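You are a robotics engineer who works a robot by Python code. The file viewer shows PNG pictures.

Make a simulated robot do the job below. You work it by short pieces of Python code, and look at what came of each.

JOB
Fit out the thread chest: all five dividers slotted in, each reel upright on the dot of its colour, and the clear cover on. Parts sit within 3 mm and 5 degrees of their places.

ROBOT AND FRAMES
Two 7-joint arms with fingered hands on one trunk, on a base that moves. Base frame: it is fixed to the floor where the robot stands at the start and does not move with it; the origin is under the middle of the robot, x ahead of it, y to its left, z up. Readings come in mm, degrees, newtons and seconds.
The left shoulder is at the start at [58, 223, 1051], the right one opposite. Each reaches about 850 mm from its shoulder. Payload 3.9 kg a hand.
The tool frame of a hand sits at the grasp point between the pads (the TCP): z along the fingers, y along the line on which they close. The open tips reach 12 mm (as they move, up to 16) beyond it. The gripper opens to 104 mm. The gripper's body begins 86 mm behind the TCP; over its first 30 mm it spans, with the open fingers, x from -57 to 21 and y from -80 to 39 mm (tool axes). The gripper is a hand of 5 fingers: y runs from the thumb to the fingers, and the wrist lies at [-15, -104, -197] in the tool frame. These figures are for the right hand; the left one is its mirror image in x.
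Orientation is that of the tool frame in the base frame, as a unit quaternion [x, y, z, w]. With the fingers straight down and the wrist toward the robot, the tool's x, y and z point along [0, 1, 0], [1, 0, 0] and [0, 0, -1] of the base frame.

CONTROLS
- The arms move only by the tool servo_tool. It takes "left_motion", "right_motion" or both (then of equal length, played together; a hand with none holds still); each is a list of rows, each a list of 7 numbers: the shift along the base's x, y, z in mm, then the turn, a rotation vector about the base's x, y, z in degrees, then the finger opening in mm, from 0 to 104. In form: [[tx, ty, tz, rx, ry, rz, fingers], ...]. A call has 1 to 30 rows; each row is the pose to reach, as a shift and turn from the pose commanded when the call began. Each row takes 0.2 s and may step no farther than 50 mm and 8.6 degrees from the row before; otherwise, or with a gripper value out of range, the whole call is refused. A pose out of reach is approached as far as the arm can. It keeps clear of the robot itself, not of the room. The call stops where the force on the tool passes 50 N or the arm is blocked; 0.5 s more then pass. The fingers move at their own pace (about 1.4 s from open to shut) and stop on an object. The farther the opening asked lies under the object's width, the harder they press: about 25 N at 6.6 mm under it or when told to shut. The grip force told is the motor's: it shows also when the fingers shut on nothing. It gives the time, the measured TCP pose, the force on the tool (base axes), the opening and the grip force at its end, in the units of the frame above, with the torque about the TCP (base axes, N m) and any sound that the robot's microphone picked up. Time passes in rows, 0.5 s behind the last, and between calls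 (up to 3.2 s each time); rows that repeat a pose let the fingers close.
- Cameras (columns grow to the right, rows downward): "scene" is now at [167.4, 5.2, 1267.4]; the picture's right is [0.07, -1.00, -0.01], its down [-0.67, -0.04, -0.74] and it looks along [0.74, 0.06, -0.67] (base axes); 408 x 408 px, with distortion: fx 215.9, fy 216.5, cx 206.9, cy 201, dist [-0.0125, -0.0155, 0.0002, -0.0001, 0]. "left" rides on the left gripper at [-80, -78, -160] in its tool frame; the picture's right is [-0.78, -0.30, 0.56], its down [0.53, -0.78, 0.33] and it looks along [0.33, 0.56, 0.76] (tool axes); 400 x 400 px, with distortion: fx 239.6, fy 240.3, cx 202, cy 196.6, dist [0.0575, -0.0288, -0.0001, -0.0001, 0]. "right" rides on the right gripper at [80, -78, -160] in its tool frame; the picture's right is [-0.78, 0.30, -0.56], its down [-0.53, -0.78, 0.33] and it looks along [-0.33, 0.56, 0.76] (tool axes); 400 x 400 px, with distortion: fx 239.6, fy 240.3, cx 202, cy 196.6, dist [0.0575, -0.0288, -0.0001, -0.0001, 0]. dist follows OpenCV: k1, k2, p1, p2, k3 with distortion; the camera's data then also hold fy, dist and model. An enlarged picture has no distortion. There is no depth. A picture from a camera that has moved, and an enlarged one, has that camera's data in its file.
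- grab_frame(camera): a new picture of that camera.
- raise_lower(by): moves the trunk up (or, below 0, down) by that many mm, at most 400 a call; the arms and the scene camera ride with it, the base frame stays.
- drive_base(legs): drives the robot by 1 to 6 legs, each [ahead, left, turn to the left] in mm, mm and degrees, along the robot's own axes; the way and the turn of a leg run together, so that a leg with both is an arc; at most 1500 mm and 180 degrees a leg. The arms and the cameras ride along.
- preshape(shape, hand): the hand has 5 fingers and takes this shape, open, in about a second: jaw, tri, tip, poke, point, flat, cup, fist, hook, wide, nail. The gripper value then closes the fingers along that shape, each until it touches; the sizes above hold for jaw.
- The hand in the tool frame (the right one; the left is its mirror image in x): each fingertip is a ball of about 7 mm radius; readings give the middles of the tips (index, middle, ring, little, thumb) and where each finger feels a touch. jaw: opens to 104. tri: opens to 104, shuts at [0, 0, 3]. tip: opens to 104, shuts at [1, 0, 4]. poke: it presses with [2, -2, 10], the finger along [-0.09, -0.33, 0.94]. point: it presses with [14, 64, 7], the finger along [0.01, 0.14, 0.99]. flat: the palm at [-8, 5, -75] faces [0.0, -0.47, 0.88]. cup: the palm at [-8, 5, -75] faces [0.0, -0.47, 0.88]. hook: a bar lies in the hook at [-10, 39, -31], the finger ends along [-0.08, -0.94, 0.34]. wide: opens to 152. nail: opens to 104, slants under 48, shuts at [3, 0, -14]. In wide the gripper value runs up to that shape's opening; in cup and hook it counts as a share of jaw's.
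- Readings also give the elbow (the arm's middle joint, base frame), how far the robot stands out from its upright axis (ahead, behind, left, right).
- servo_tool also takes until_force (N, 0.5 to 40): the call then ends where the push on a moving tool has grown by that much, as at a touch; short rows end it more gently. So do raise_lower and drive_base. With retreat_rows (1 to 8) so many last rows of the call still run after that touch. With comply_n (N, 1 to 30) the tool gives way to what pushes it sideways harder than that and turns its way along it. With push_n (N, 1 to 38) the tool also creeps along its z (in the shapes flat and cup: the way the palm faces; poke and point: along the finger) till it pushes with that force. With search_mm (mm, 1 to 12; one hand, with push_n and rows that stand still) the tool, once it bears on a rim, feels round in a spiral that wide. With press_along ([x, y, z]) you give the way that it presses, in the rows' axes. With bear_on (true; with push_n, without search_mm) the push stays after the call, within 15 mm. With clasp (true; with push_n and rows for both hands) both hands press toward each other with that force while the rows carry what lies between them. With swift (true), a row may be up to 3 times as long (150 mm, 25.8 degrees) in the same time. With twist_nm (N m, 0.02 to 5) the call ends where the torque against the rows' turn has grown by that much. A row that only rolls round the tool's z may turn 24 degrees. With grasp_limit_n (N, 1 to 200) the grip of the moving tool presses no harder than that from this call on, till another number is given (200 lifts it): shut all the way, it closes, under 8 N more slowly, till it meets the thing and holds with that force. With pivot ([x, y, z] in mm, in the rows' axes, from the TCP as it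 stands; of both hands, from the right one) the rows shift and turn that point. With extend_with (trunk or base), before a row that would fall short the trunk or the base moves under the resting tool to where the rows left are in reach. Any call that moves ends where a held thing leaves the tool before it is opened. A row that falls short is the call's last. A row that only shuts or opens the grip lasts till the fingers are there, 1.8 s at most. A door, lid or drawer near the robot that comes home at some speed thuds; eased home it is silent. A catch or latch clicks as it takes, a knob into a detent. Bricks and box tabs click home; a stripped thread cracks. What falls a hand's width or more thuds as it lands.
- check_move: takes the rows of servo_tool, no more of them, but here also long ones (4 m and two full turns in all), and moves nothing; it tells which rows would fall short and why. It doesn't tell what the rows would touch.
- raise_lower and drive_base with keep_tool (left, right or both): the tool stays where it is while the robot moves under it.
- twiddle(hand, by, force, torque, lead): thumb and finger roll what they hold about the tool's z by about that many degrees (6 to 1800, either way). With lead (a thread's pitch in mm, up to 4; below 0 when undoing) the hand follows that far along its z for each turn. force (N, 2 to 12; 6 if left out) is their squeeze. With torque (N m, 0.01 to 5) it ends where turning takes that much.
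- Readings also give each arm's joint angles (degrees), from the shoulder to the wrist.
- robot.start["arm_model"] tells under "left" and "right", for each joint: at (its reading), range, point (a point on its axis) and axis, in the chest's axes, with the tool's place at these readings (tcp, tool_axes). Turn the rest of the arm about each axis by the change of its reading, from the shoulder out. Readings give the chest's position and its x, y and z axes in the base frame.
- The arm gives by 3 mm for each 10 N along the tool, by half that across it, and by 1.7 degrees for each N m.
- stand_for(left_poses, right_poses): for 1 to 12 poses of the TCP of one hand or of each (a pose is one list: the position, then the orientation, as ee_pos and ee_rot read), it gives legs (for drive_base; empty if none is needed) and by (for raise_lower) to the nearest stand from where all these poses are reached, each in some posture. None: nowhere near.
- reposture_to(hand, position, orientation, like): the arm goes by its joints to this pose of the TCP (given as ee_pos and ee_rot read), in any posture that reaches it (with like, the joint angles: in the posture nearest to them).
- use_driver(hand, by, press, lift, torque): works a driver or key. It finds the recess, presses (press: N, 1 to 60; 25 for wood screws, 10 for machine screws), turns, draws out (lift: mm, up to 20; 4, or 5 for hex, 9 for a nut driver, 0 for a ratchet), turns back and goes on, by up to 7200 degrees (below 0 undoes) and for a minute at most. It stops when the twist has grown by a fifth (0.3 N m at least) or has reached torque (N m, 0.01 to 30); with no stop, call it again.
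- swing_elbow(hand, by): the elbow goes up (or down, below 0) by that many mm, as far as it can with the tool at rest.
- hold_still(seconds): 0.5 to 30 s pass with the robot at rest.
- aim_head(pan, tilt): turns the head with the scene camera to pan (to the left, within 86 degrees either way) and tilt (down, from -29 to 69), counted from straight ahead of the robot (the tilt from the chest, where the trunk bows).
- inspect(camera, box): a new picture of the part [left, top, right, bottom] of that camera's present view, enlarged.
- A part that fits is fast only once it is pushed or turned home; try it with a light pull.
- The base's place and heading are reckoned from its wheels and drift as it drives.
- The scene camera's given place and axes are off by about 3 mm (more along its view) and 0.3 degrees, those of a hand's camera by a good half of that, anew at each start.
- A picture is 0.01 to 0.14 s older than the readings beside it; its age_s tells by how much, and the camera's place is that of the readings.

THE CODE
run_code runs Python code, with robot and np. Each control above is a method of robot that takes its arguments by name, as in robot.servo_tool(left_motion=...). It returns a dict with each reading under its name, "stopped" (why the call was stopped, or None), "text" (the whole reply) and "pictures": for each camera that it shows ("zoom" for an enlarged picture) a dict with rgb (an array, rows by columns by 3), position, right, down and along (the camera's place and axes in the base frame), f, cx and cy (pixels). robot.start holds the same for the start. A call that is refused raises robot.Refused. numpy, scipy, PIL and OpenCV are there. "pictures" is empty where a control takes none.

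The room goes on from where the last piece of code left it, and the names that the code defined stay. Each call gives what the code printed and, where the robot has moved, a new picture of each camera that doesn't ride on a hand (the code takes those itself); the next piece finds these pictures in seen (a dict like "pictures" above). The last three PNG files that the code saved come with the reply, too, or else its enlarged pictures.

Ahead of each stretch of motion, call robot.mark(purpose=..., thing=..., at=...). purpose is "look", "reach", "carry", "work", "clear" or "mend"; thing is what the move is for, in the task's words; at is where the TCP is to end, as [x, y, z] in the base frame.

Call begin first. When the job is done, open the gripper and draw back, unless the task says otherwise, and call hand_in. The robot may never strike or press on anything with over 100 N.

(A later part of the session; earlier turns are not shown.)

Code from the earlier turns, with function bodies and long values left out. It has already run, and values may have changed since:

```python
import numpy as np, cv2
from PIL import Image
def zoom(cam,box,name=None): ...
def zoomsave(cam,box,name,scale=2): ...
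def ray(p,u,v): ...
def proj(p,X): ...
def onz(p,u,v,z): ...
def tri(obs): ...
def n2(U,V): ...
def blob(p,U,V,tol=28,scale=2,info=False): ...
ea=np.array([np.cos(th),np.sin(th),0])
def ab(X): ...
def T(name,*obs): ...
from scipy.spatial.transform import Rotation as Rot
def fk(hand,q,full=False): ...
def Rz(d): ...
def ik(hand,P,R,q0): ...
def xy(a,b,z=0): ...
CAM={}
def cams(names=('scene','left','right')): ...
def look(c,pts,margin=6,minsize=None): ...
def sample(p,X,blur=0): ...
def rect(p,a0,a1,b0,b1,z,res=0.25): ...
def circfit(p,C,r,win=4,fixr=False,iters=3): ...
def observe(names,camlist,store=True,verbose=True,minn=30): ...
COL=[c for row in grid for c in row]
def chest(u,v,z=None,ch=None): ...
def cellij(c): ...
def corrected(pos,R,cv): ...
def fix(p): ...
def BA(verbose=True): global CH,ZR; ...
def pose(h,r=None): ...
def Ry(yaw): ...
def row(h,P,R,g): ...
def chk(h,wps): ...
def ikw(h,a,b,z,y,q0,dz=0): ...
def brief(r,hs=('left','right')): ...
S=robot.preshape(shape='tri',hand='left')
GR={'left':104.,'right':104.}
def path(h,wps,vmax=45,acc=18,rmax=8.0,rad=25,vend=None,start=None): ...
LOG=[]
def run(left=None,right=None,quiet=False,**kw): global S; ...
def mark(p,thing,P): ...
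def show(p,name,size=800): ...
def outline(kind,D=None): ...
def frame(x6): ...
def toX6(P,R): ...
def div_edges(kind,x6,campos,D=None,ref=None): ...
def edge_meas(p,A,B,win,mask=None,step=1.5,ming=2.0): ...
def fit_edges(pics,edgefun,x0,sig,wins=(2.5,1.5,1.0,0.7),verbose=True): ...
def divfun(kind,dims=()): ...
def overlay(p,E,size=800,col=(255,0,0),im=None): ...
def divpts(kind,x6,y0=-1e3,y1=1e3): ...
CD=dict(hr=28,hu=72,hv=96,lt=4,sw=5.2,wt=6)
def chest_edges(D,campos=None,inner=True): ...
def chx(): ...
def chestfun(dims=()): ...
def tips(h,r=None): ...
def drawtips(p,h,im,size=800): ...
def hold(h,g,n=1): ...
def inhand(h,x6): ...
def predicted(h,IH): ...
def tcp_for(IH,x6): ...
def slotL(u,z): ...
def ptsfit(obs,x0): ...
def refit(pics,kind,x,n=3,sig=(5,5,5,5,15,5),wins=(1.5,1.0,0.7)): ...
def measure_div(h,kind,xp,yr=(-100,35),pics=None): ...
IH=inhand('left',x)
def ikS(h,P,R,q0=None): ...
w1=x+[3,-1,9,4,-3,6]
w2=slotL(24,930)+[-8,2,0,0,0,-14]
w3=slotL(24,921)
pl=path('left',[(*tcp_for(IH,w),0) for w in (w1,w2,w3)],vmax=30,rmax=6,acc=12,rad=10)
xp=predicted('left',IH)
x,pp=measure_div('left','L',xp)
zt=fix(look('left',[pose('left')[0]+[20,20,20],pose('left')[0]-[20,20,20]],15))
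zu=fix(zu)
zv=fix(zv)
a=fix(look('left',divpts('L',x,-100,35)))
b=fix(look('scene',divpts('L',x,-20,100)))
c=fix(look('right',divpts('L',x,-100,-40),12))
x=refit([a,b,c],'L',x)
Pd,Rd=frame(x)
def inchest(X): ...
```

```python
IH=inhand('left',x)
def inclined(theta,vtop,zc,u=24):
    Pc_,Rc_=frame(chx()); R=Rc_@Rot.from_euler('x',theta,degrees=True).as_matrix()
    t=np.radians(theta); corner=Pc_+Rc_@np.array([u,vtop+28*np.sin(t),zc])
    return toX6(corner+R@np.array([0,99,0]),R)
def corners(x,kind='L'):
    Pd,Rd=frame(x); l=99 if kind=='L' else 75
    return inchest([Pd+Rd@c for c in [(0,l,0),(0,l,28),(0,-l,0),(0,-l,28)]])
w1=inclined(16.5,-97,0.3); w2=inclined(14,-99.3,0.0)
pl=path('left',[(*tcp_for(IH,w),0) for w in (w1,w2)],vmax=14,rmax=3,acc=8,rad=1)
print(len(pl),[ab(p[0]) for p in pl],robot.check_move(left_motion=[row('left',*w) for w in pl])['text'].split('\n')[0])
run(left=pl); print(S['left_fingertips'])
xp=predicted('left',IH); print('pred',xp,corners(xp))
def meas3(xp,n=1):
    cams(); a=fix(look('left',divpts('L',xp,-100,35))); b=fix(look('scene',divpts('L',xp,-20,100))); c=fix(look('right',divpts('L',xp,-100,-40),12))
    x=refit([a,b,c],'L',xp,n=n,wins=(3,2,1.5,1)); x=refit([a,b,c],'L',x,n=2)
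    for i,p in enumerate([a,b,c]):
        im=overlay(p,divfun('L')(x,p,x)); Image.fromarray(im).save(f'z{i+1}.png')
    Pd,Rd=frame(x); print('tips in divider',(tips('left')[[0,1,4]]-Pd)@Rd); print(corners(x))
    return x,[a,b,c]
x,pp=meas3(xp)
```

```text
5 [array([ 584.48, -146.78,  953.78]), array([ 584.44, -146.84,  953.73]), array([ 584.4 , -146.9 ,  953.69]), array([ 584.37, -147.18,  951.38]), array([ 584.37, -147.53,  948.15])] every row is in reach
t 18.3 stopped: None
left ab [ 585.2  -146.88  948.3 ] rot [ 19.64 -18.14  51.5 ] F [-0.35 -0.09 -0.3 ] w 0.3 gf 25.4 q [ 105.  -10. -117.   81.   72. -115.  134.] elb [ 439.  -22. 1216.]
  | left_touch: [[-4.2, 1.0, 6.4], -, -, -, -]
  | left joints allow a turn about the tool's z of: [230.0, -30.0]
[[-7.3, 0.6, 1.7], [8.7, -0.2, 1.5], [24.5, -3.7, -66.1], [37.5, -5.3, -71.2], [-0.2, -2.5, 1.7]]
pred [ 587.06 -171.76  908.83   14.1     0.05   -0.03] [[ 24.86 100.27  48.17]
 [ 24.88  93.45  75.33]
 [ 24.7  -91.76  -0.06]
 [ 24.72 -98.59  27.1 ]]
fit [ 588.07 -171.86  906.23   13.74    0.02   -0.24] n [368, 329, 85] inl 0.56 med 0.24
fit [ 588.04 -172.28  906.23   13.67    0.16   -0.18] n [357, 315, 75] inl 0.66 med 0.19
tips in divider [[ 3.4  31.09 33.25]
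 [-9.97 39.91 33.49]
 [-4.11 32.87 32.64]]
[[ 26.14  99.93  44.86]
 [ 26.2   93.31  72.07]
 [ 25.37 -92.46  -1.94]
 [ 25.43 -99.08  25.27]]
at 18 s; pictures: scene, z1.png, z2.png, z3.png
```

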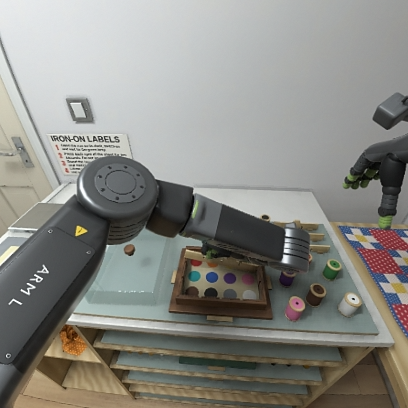

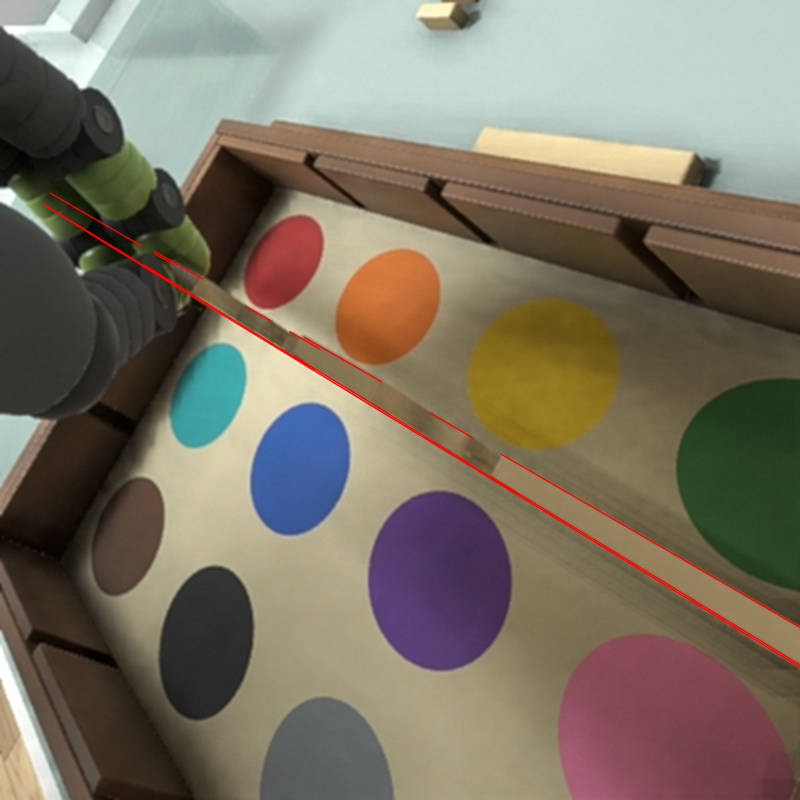

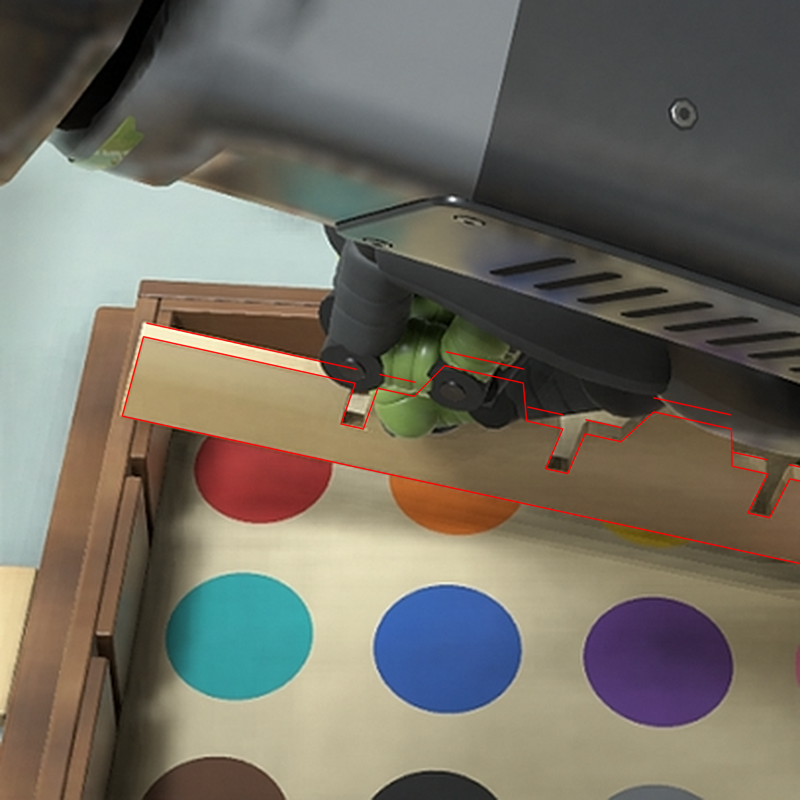

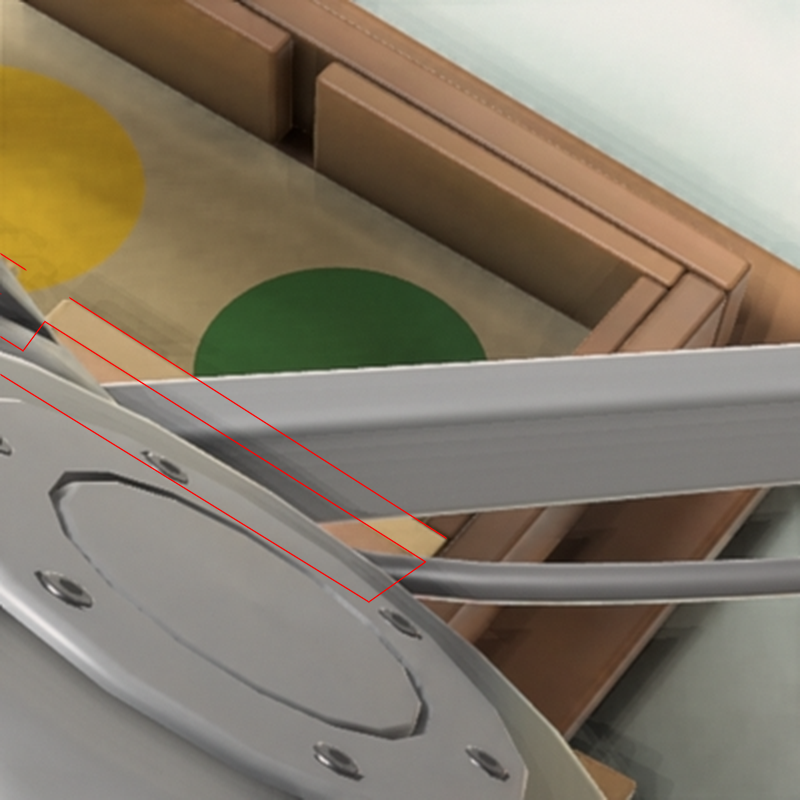

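```python
def dot_edges(cols):
    an=np.linspace(0,2*np.pi,21); E=[]
    for c in cols:
        i,j=cellij(c); P=np.c_[48*i+17.15*np.cos(an),48*j+17.15*np.sin(an),0*an]; E+=list(zip(P[:-1],P[1:]))
    return np.array(E).reshape(-1,2,3)
FREE=list(COL)
def regfun(x,p,xr):
    P,R=frame(x); Pr,Rr=frame(xr)
    return np.concatenate([chest_edges(CD,Rr.T@(p['position']-Pr)),dot_edges(FREE)])@R.T+P
def register(c,verbose=True,sig=(1.5,1.5,1.5,.2,.2,.2)):
    """returns a function that corrects pictures of camera c's present view"""
    ps=[]
    for u in (-1,1):
        for v in (-1,1):
            z=look(c,[chest(u*85,v*108,912),chest(0,v*108,912),chest(u*85,0,885),chest(0,0,885)],2)
            if z is not None: ps.append(fix(z))
    x=fit_edges(ps,regfun,chx(),sig,wins=(2,1.3,0.8,0.6),verbose=False)
    if verbose: print('reg',c,x-chx())
    Pf,Rf=frame(x); Pn,Rn=frame(chx()); Q=Rn@Rf.T
    def f(p):
        p=fix(p); p.update(position=Pn+Q@(p['position']-Pf),right=Q@p['right'],down=Q@p['down'],along=Q@p['along']); return p
    f.ps=ps; f.x=x
    return f
def measR(kind,xp,views,n=1,wins=(3,2,1.5,1),sig=(5,5,5,5,15,5),new=True):
    if new: cams()
    pics=[]
    for c,yr in views:
        f=register(c); z=look(c,divpts(kind,xp,*yr))
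        if z is not None: pics.append(f(z))
    x=refit(pics,kind,xp,n=n,wins=wins,sig=sig); x=refit(pics,kind,x,n=2,sig=sig)
    for i,p in enumerate(pics[:3]):
        im=overlay(p,chestfun()(chx(),p,chx()),col=(0,255,255)); Image.fromarray(overlay(p,divfun(kind)(x,p,x),im=im)).save(f'z{i+1}.png')
    print(corners(x,kind))
    return x,pics
x,pp=measR('L',x,[('left',(-100,35)),('scene',(-20,100)),('right',(-100,-40))],new=False)
```

```text
reg left [ 0.79 -0.95  0.07 -0.08  0.03 -0.02]
reg scene [ 0.34  0.05 -0.4  -0.1   0.08 -0.08]
reg right [ 0.23 -0.08  0.08  0.05  0.02 -0.02]
fit [ 587.3  -172.31  907.11   13.47    0.27   -0.3 ] n [368, 324, 87] inl 0.6 med 0.21
fit [ 587.26 -172.36  907.14   13.55    0.24   -0.23] n [351, 313, 77] inl 0.67 med 0.18
[[ 25.47  99.9   45.58]
 [ 25.56  93.33  72.8 ]
 [ 24.48 -92.59  -0.82]
 [ 24.56 -99.15  26.4 ]]
at 18 s; pictures: z1.png, z2.png, z3.png
```

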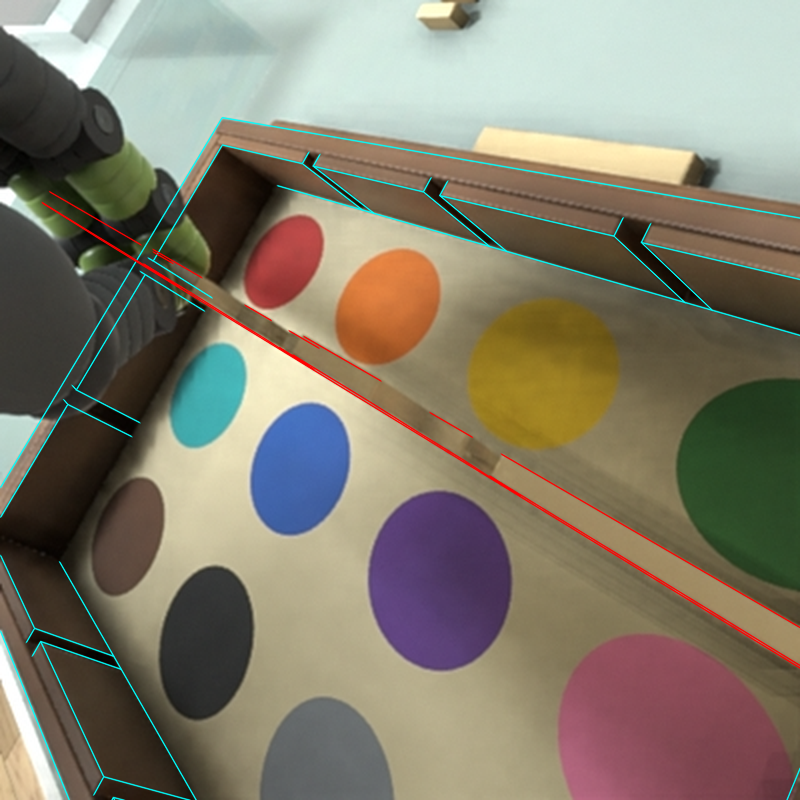

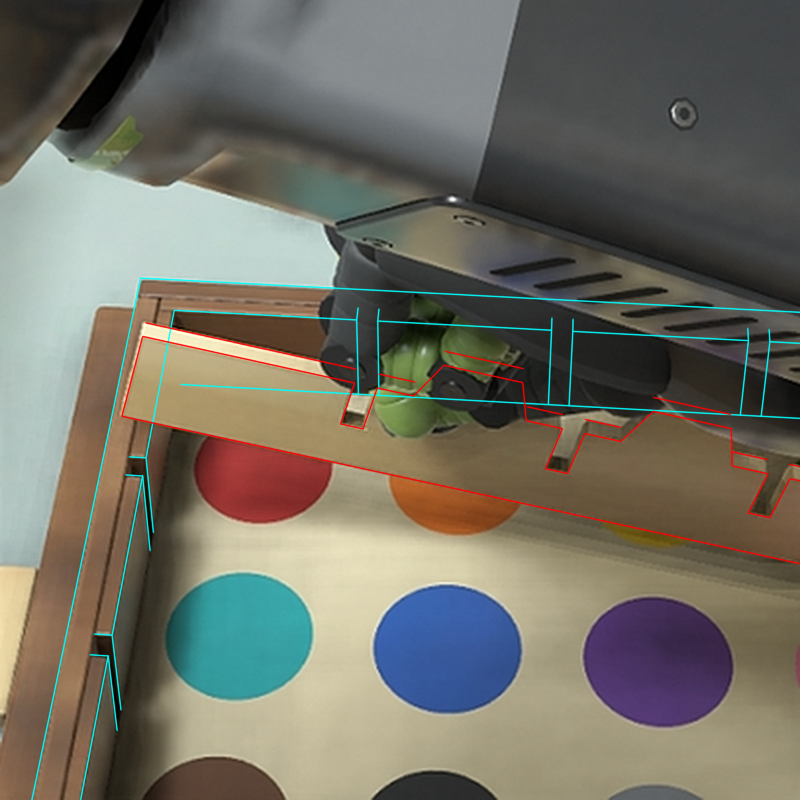

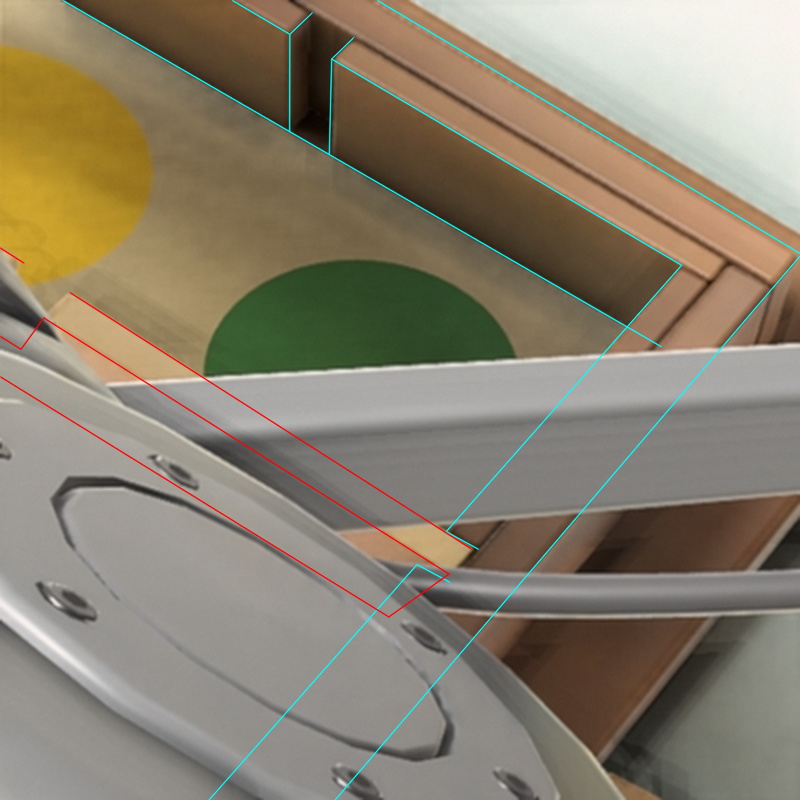

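```python
IH=inhand('left',x)
w1=inclined(10,-100.0,3.5); w2=inclined(6.5,-100.5,8.5)
pl=path('left',[(*tcp_for(IH,w),0) for w in (w1,w2)],vmax=14,rmax=3,acc=8,rad=1)
print(len(pl),[ab(p[0]) for p in pl],robot.check_move(left_motion=[row('left',*w) for w in pl])['text'].split('\n')[0])
run(left=pl); print(S['left_fingertips'])
xp=predicted('left',IH); print('pred',xp,corners(xp))
x,pp=measR('L',xp,[('left',(-100,35)),('scene',(-60,100))],n=2)
Pd,Rd=frame(x); print('tips in divider',(tips('left')[[0,1,4]]-Pd)@Rd)
```

```text
4 [array([ 584.75, -146.45,  947.09]), array([ 584.04, -145.68,  944.97]), array([ 583.95, -145.03,  943.2 ]), array([ 583.95, -144.65,  942.18])] every row is in reach
t 19.5 stopped: None
left ab [ 584.42 -145.45  942.6 ] rot [ 13.08 -15.16  52.68] F [ 0.22  0.03 -0.6 ] w 0.3 gf 24.3 q [ 102.   -4. -111.   86.   68. -114.  137.] elb [ 447.   10. 1203.]
  | left_touch: [[-5.7, 1.1, 4.8], -, -, -, -]
  | left joints allow a turn about the tool's z of: [280.0, -50.0]
[[-7.3, 0.6, 1.7], [8.7, -0.2, 1.5], [24.5, -3.7, -66.1], [37.5, -5.3, -71.2], [-0.2, -2.5, 1.7]]
pred [ 586.82 -175.76  904.87    6.55   -0.08    0.02] [[  24.48   98.62   31.39]
 [  24.45   95.42   59.21]
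 [  24.59  -98.09    8.82]
 [  24.55 -101.29   36.63]]
reg left [ 0.12  0.73  0.25 -0.11 -0.06 -0.07]
reg scene [ 0.31  0.09 -0.49 -0.08  0.06 -0.08]
fit [ 586.23 -174.14  903.92    7.97   -0.18    0.41] n [372, 359] inl 0.64 med 0.21
fit [ 586.21 -174.17  903.92    7.99   -0.11    0.44] n [356, 345] inl 0.68 med 0.2
[[  23.16   99.88   32.91]
 [  23.14   95.99   60.64]
 [  24.69  -96.19    5.4 ]
 [  24.67 -100.08   33.12]]
tips in divider [[ 4.92 30.22 32.79]
 [-8.39 39.13 32.8 ]
 [-2.58 32.04 32.12]]
at 20 s; pictures: scene, z1.png, z2.png
```

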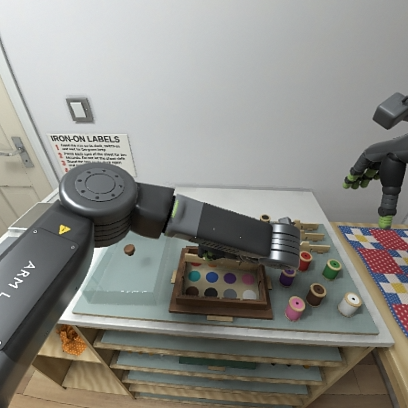

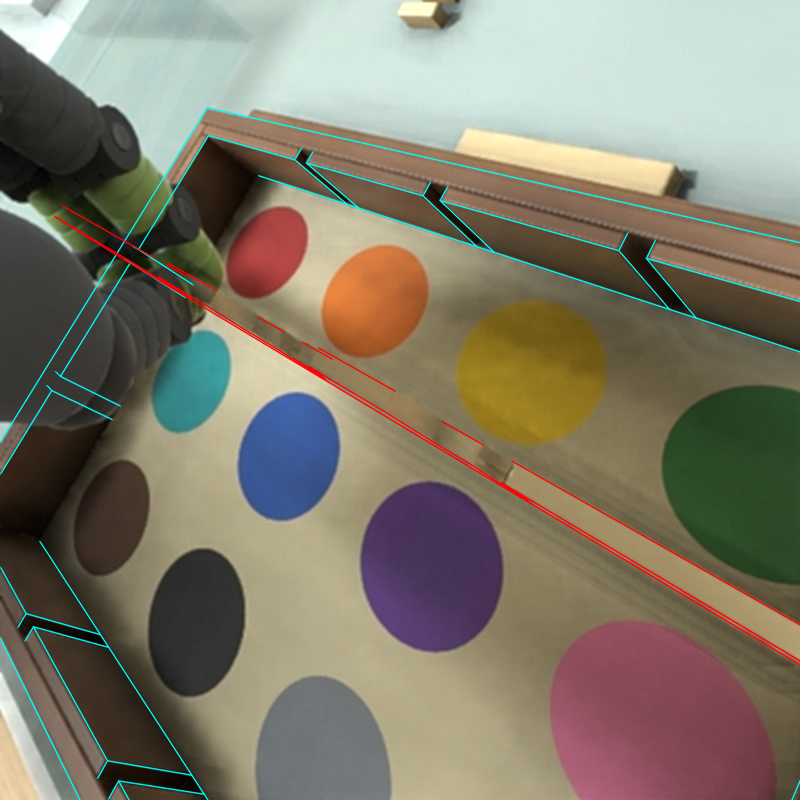

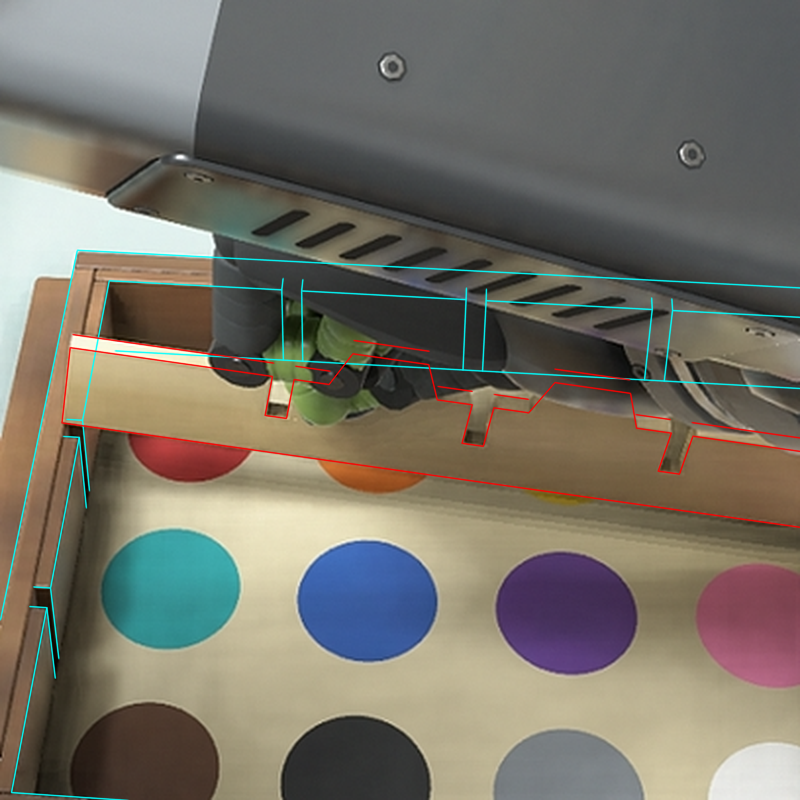

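```python
IH=inhand('left',x)
w1=inclined(5.5,-100.8,11.5); w2=inclined(3.5,-100.5,11)
w1[0]+=0.2; w2[0]+=0.2; w1[5]=w2[5]=0.15
pl=path('left',[(*tcp_for(IH,w),0) for w in (w1,w2)],vmax=10,rmax=2,acc=8,rad=1)
print(len(pl),[ab(p[0]) for p in pl])
run(left=pl,until_force=4); print(S['left_fingertips'])
xp=predicted('left',IH); print('pred',xp,corners(xp))
x,pp=measR('L',xp,[('left',(-100,35)),('scene',(-60,100))],n=2)
Pd,Rd=frame(x); print('tips in divider',(tips('left')[[0,1,4]]-Pd)@Rd)
show(look('scene',[chest(24,98,912)]),'z3.png')
```

```text
3 [array([ 584.69, -145.32,  942.91]), array([ 584.9 , -144.94,  941.61]), array([ 584.9 , -144.33,  938.13])]
t 20.7 stopped: None
left ab [ 582.56 -143.45  938.  ] rot [  8.98 -12.92  53.1 ] F [0.54 0.66 0.  ] w 0.3 gf 24.9 q [ 101.   -2. -110.   89.   68. -112.  138.] elb [ 448.   24. 1198.]
  | left_touch: [[-4.7, 0.9, 4.9], -, -, -, -]
  | left joints allow a turn about the tool's z of: [280.0, -50.0]
[[-7.3, 0.6, 1.7], [8.7, -0.2, 1.5], [24.5, -3.7, -66.1], [37.5, -5.3, -71.2], [-0.2, -2.5, 1.7]]
pred [ 584.23 -175.12  901.69    3.48    0.08    0.39] [[ 21.29  99.71  22.93]
 [ 21.33  98.01  50.88]
 [ 22.6  -97.92  10.92]
 [ 22.65 -99.62  38.87]]
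reg left [-0.05  0.03  0.49 -0.11 -0.01 -0.01]
reg scene [ 0.33  0.02 -0.51 -0.08  0.1  -0.09]
fit [ 586.19 -175.39  900.58    3.87   -0.05    0.31] n [371, 354] inl 0.54 med 0.25
fit [ 586.15 -175.43  900.58    3.88    0.11    0.32] n [348, 325] inl 0.61 med 0.22
[[  23.33   99.36   22.51]
 [  23.39   97.46   50.44]
 [  24.41  -98.19    9.11]
 [  24.47 -100.08   37.05]]
tips in divider [[  2.95  30.85  33.67]
 [-10.38  39.74  33.61]
 [ -4.56  32.65  32.99]]
at 21 s; pictures: scene, z1.png, z2.png, z3.png
```

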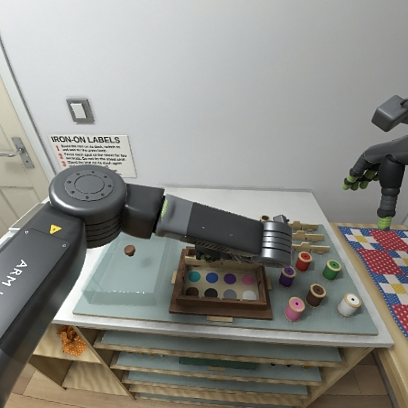

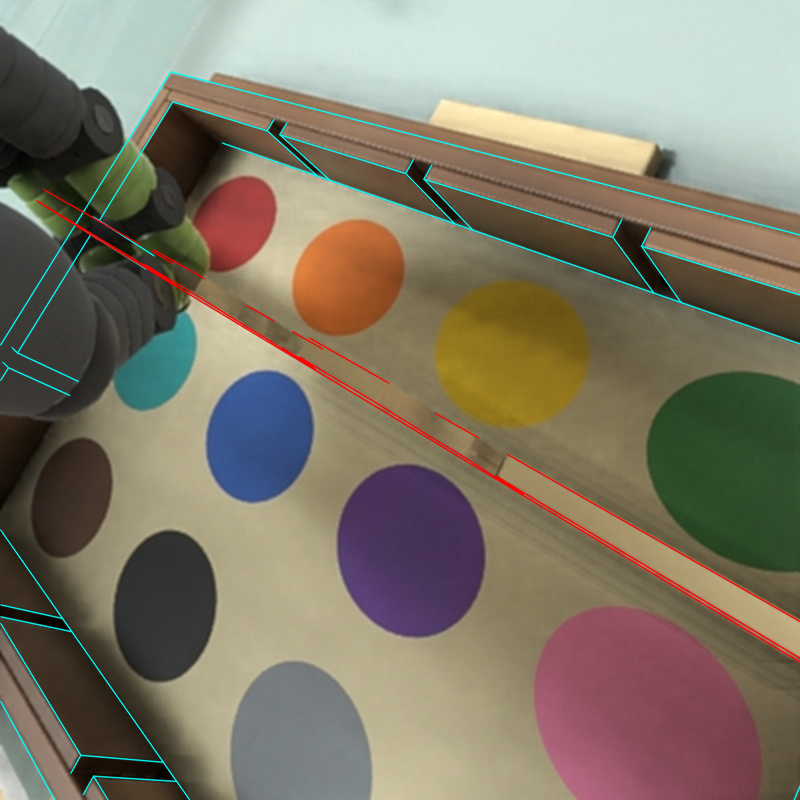

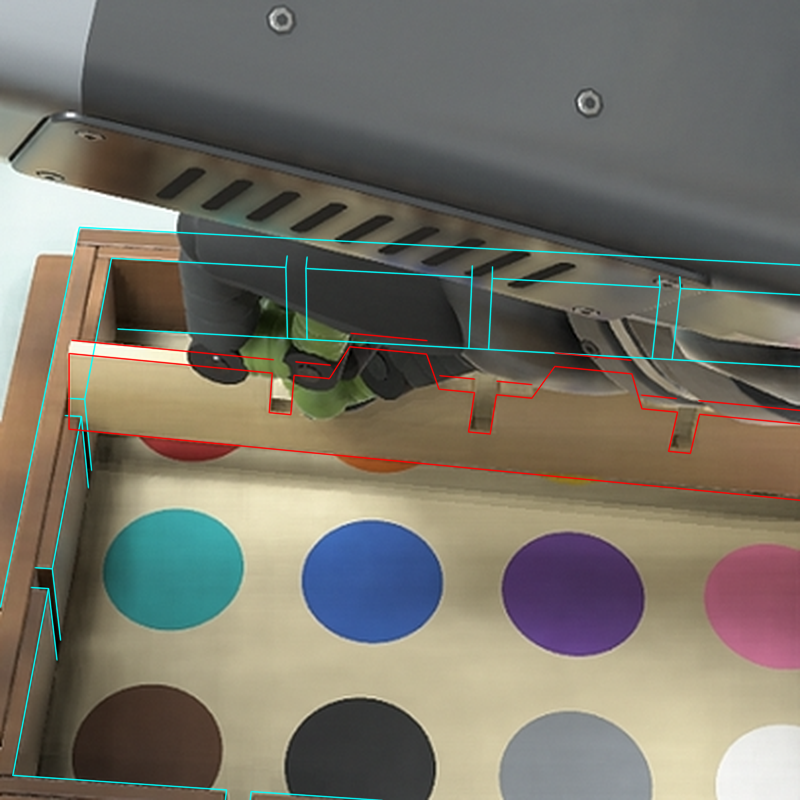

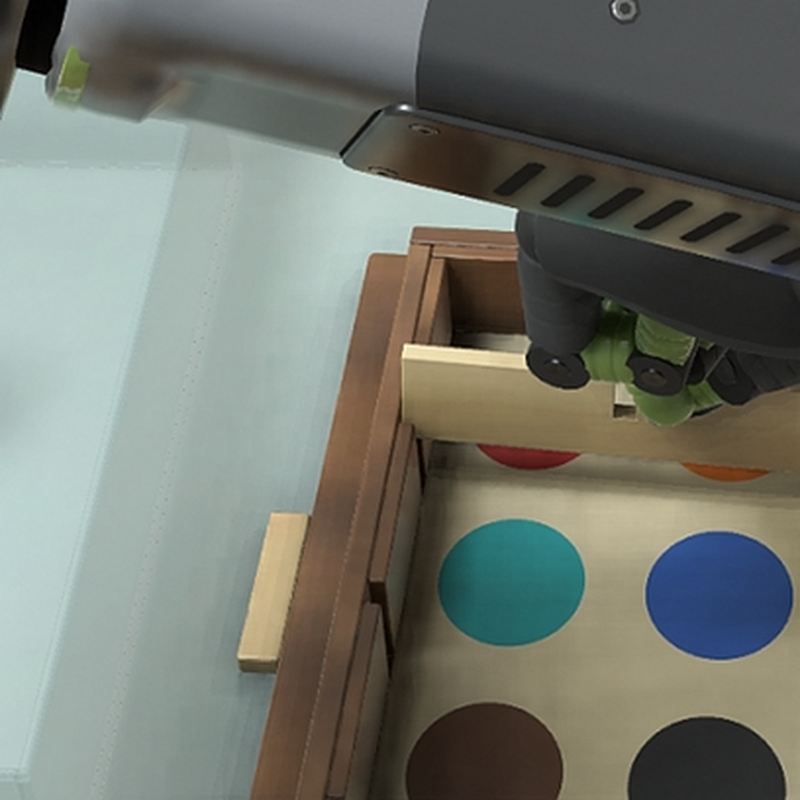

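```python
IH=inhand('left',x)
w1=inclined(1,-99.3,7); w2=inclined(0,-99,-0.8)
pl=path('left',[(*tcp_for(IH,w),0) for w in (w1,w2)],vmax=10,rmax=2.5,acc=8,rad=1)
print(len(pl),[ab(p[0]) for p in pl])
run(left=pl,until_force=5); print(S['left_fingertips'])
xp=predicted('left',IH); print('pred',xp,corners(xp))
x,pp=measR('L',xp,[('left',(-100,35)),('scene',(-60,100))],n=2)
Pd,Rd=frame(x); print('tips in divider',(tips('left')[[0,1,4]]-Pd)@Rd)
def tcp_from_cam(h):
    p=CAM[h]; P,R=pose(h); return np.array(p['position'])-R@np.array([-80 if h=='left' else 80,-78,-160])
print(ab(tcp_from_cam('left')),ab(pose('left')[0]))
```

```text
3 [array([ 582.7 , -142.62,  932.96]), array([ 582.8 , -141.85,  925.81]), array([ 582.8 , -141.56,  919.13])]
t 21.9 stopped: None
left ab [ 583.36 -142.35  919.6 ] rot [  5.31 -11.28  53.05] F [ 0.13 -0.25  0.8 ] w 0.3 gf 24.9 q [ 103.    0. -112.   91.   70. -106.  142.] elb [ 449.   32. 1204.]
  | left_touch: [[-5.1, 1.1, 5.3], -, -, -, -]
  | left joints allow a turn about the tool's z of: [110.0, -40.0]
[[-7.3, 0.6, 1.7], [8.7, -0.2, 1.5], [24.5, -3.7, -66.1], [37.5, -5.3, -71.2], [-0.2, -2.5, 1.7]]
pred [ 586.78 -176.79  884.42    0.03   -0.03   -0.11] [[ 24.7   98.22  -0.3 ]
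 [ 24.69  98.21  27.7 ]
 [ 24.3  -99.78  -0.4 ]
 [ 24.28 -99.79  27.6 ]]
reg left [-0.18 -0.25  0.49 -0.22 -0.03  0.03]
reg scene [ 0.32  0.06 -0.46 -0.05  0.04 -0.08]
fit [ 586.31 -176.36  884.53   -0.21   -0.11    0.14] n [369, 314] inl 0.54 med 0.26
fit [ 586.18 -176.41  885.03   -0.41    0.03    0.21] n [341, 292] inl 0.62 med 0.2
[[ 23.54  98.6   -0.45]
 [ 23.56  98.8   27.55]
 [ 24.25 -99.39   0.98]
 [ 24.27 -99.19  28.98]]
tips in divider [[ 3.69 30.19 33.29]
 [-9.59 39.16 33.3 ]
 [-3.8  32.04 32.62]]
[ 582.54 -142.48  919.74] [ 583.36 -142.35  919.6 ]
at 22 s; pictures: scene, z1.png, z2.png
```

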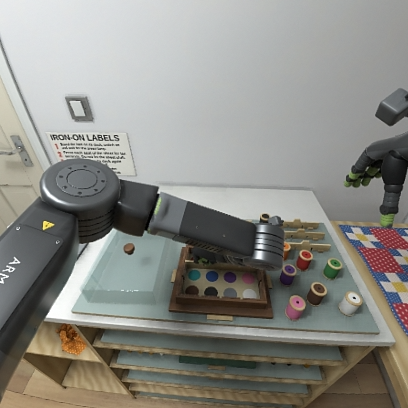

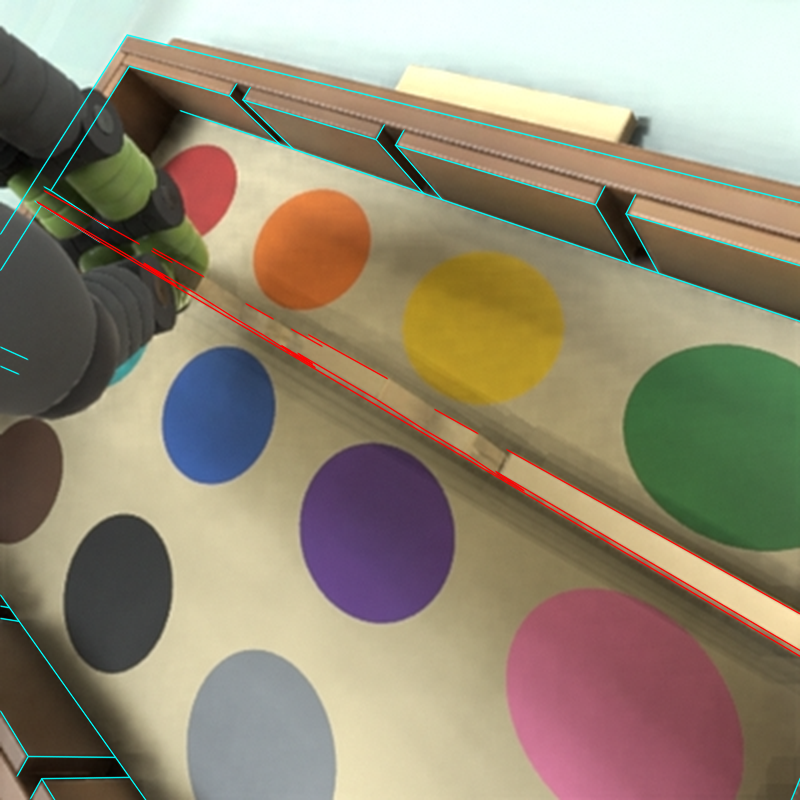

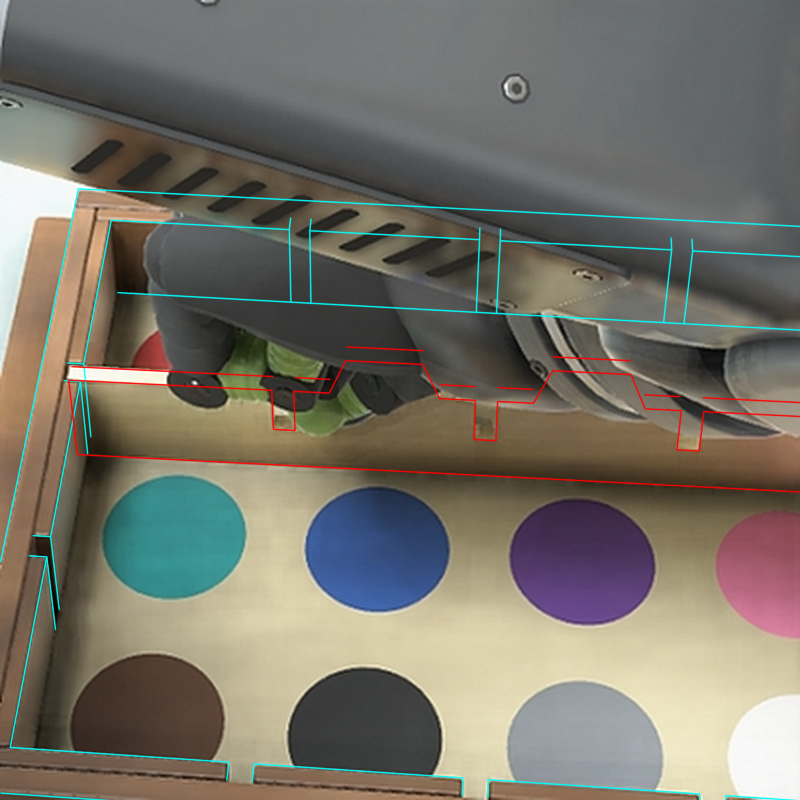

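```python
def meas_pose(h,r=None):
    r=r or S; return np.array(r[h+'_ee_pos'],float),Rot.from_quat(r[h+'_ee_rot']).as_matrix()
EST={h:meas_pose(h) for h in('left','right')}
def pose(h,r=None): return meas_pose(h,r) if r is not None else (EST[h][0].copy(),EST[h][1].copy())
def run(left=None,right=None,quiet=False,K=0.4,**kw):
    global S
    n=max(len(left or []),len(right or [])); a={}
    for h,pl in (('left',left),('right',right)):
        if pl:
            pl=list(pl)+[pl[-1]]*(n-len(pl)); a[h+'_motion']=[row(h,*w) for w in pl]
    S=robot.servo_tool(**a,**kw); LOG.append(S['text'])
    for h,pl in (('left',left),('right',right)):
        Pm,Rm=meas_pose(h); Pe,Re=(pl[-1][0],pl[-1][1]) if pl else EST[h]
        k=1 if (S['stopped'] or np.linalg.norm(Pm-Pe)>3.5) else (K if pl else 0.15)
        EST[h]=(Pe+k*(Pm-Pe),Rot.from_rotvec(k*Rot.from_matrix(Rm@Re.T).as_rotvec()).as_matrix()@Re)
        if pl: GR[h]=pl[-1][2]
    if not quiet: brief(S,[h for h,pl in (('left',left),('right',right)) if pl])
    return S
LB=np.array([777.2,-175.5,872.6,0,0,0]); c=fix(look('right',divpts('L',LB)))
LB=fit_edges([c],divfun('L'),LB,[3,3,.05,.01,.01,.3])
G=xy(LB[0]+0.4,LB[1]+24,872.6+23.2)
P0,R0_=pose('left')
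mark('clear','near long divider',P0+[0,0,45])
run(left=[(P0,R0_,6),(P0+[0,0,1],R0_,12),(P0+[0,0,4],R0_,16),(P0+[0,0,18],R0_,18),(P0+[0,0,42]+4*ea,R0_,20)],quiet=True)
mark('reach','far long divider',G)
pl=path('left',[(G+[0,0,72]-15*ea,Ry(0),22),(G,Ry(0),22)],vmax=40,acc=14,vend=10,rad=35)
run(left=pl); print(S['left_fingertips'])
x,pp=measure_div('left','L',LB); print(np.array([ab(t) for t in tips('left')[[0,1,4]]]))
show(look('scene',[chest(-85,110,912),chest(85,-110,912),chest(-85,-110,884),chest(85,110,912)],2),'z3.png')
```

```text
fit [ 777.22 -176.12  872.6    -0.     -0.     -0.  ] n [412] inl 0.89 med 0.07
t 26.7 stopped: None
left ab [ 776.94 -151.18  894.8 ] rot [-0.13  0.19 -0.15] F [-0.38 -0.5   0.  ] w 19.1 gf 0.0 q [  95.    5. -108.   54.   70.  -54.   60.] elb [ 454.   65. 1162.]
  | left joints allow a turn about the tool's z of: [60.0, -40.0]
[[-8.7, 17.0, 4.6], [9.5, 17.3, 4.0], [25.2, -6.9, -55.0], [36.6, -8.3, -61.8], [0.2, -18.5, 2.5]]
fit [ 776.87 -175.67  872.63   -0.13   -0.15   -0.12] n [315, 415] inl 0.77 med 0.15
fit [ 776.87 -175.68  872.62   -0.14   -0.15   -0.12] n [306, 409] inl 0.81 med 0.14
[[ 794.33 -160.47  890.79]
 [ 794.65 -142.27  891.37]
 [ 758.84 -151.53  892.92]]
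at 27 s; pictures: scene, z1.png, z2.png, z3.png
```

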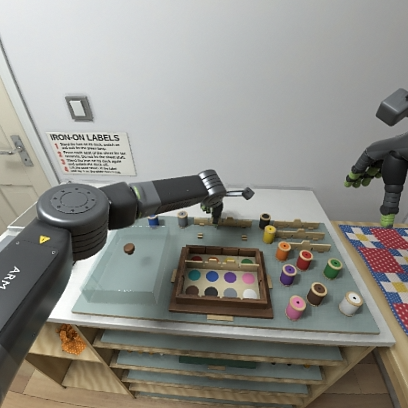

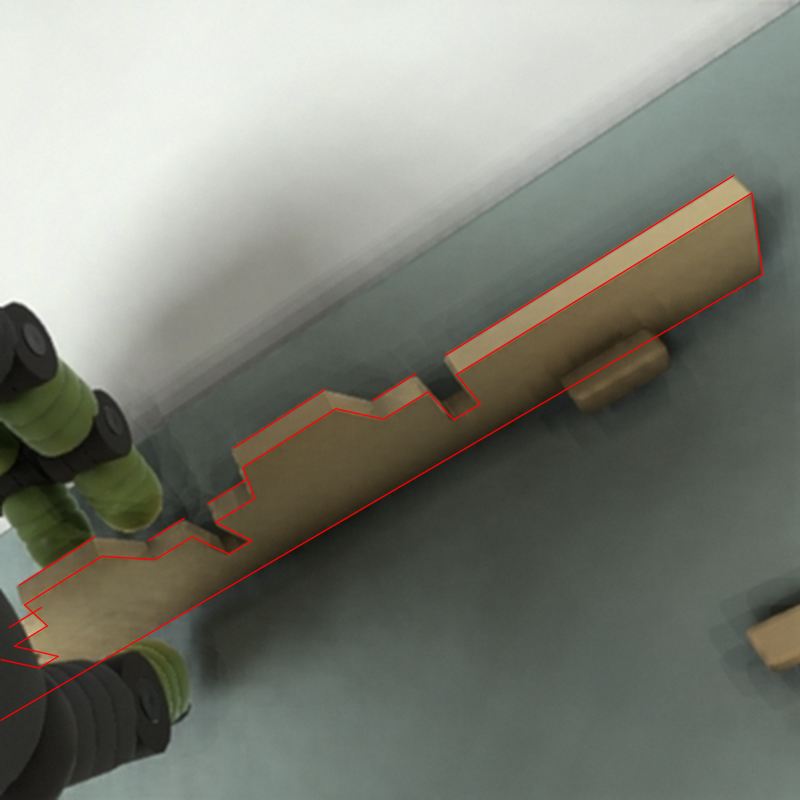

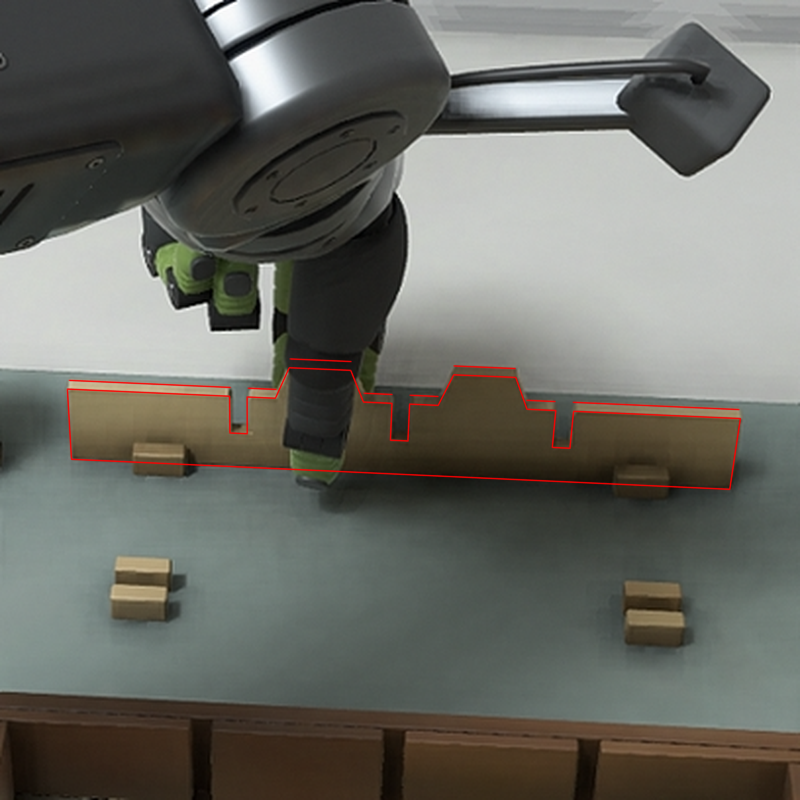

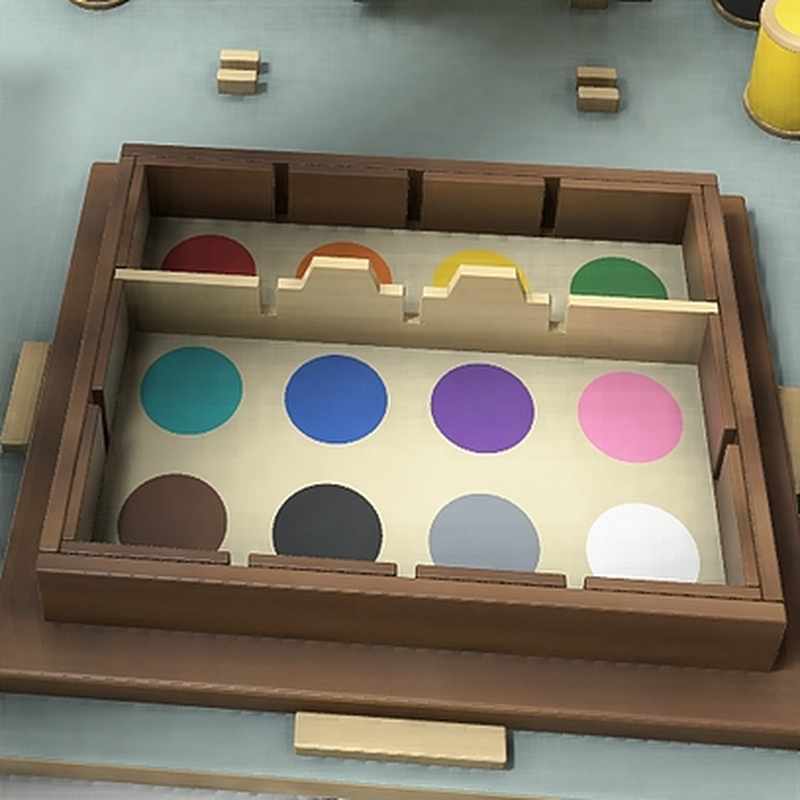

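```python
LB=x.copy()
run(left=hold('left',0),grasp_limit_n=6); print(S['left_fingertips'])
x,pp=measure_div('left','L',LB)
```

```text
t 28.2 stopped: None
left ab [ 777.52 -150.74  895.7 ] rot [-0.07  0.09 -0.15] F [ 0.38 -0.13 -0.2 ] w 0.1 gf 6.9 q [  95.    5. -108.   54.   70.  -54.   60.] elb [ 453.   63. 1164.]
  | left_mean force: [0.16, 0.01, 0.22]
  | left_touch: [[-9.4, 1.9, 4.2], [8.7, 2.2, 4.2], -, -, [-0.6, -2.5, 3.3]]
  | right_mean force: [0.14, 0.08, 0.03]
  | left joints allow a turn about the tool's z of: [60.0, -40.0]
[[-10.5, 6.9, 4.9], [7.9, 8.8, 3.9], [25.2, -6.7, -60.5], [35.1, -8.1, -66.1], [0.0, -6.9, 2.4]]
fit [ 776.52 -175.65  872.7    -0.2     1.28   -0.41] n [300, 423] inl 0.78 med 0.13
fit [ 776.52 -175.68  872.69   -0.21    1.3    -0.42] n [299, 424] inl 0.81 med 0.11
at 28 s; pictures: scene, z1.png, z2.png
```

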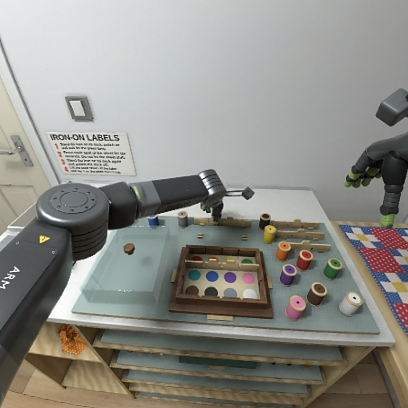

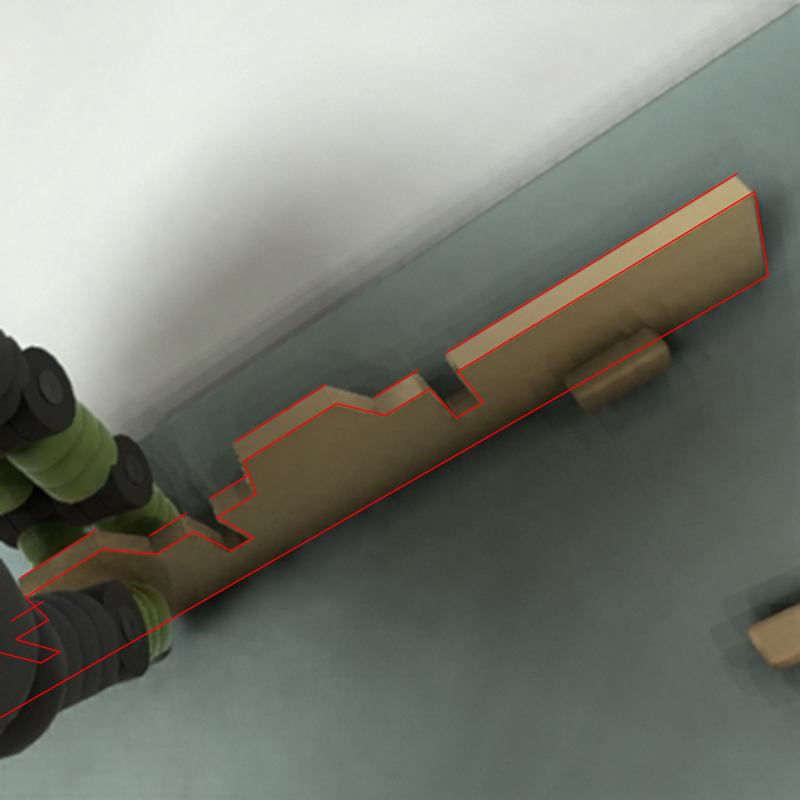

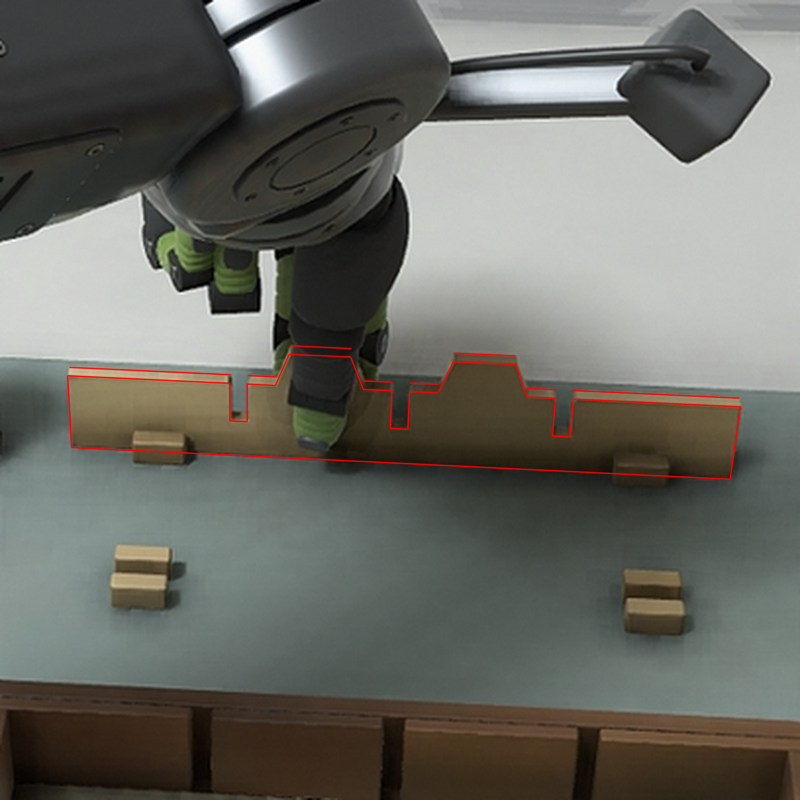

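```python
IH=inhand('left',x)
P1,R1_=tcp_for(IH,slotL(-24,920)); P0,R0_=pose('left')
mark('carry','far long divider',tcp_for(IH,slotL(-24,884.3))[0])
run(left=path('left',[(P0+[0,0,72],R0_,0),(P1+[0,0,22],R1_,0),(P1,R1_,0)],vmax=40,acc=14,vend=8,rad=28)); print(S['left_fingertips'])
xp=predicted('left',IH); print('pred',xp)
x,pp=measR('L',xp,[('left',(-100,35)),('scene',(-100,100))],n=2); show(CAM['left'],'z3.png')
```

```text
t 31.0 stopped: None
left ab [ 538.85 -151.56  942.9 ] rot [ 0.   -0.99  0.42] F [-1.1   1.11  0.4 ] w 0.1 gf 6.2 q [ 110.   21. -110.  118.   58.  -77.  105.] elb [ 426.  153. 1239.]
  | left_touch: [[-9.2, 2.6, 4.4], [9.4, 3.4, 3.9], -, -, [-0.1, -2.4, 4.0]]
  | left joints allow a turn about the tool's z of: [60.0, -90.0]
[[-10.5, 6.9, 4.9], [9.0, 7.6, 3.4], [25.2, -3.2, -66.2], [37.2, -5.0, -70.3], [0.1, -7.2, 4.2]]
pred [ 538.41 -175.96  920.01   -0.06    0.09    0.04]
reg left [-0.49 -0.26  0.22 -0.01 -0.    0.05]
reg scene [ 0.47  0.1  -0.64 -0.05  0.09 -0.04]
fit [ 536.46 -176.48  919.75   -0.33    3.45   -0.89] n [275, 300] inl 0.41 med 0.39
fit [ 537.03 -176.61  918.26   -1.49    3.43   -1.47] n [245, 270] inl 0.5 med 0.3
[[-22.86  98.35  30.92]
 [-21.16  99.03  58.86]
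 [-27.64 -99.53  36.06]
 [-25.94 -98.84  64.  ]]
at 31 s; pictures: scene, z1.png, z2.png, z3.png
```

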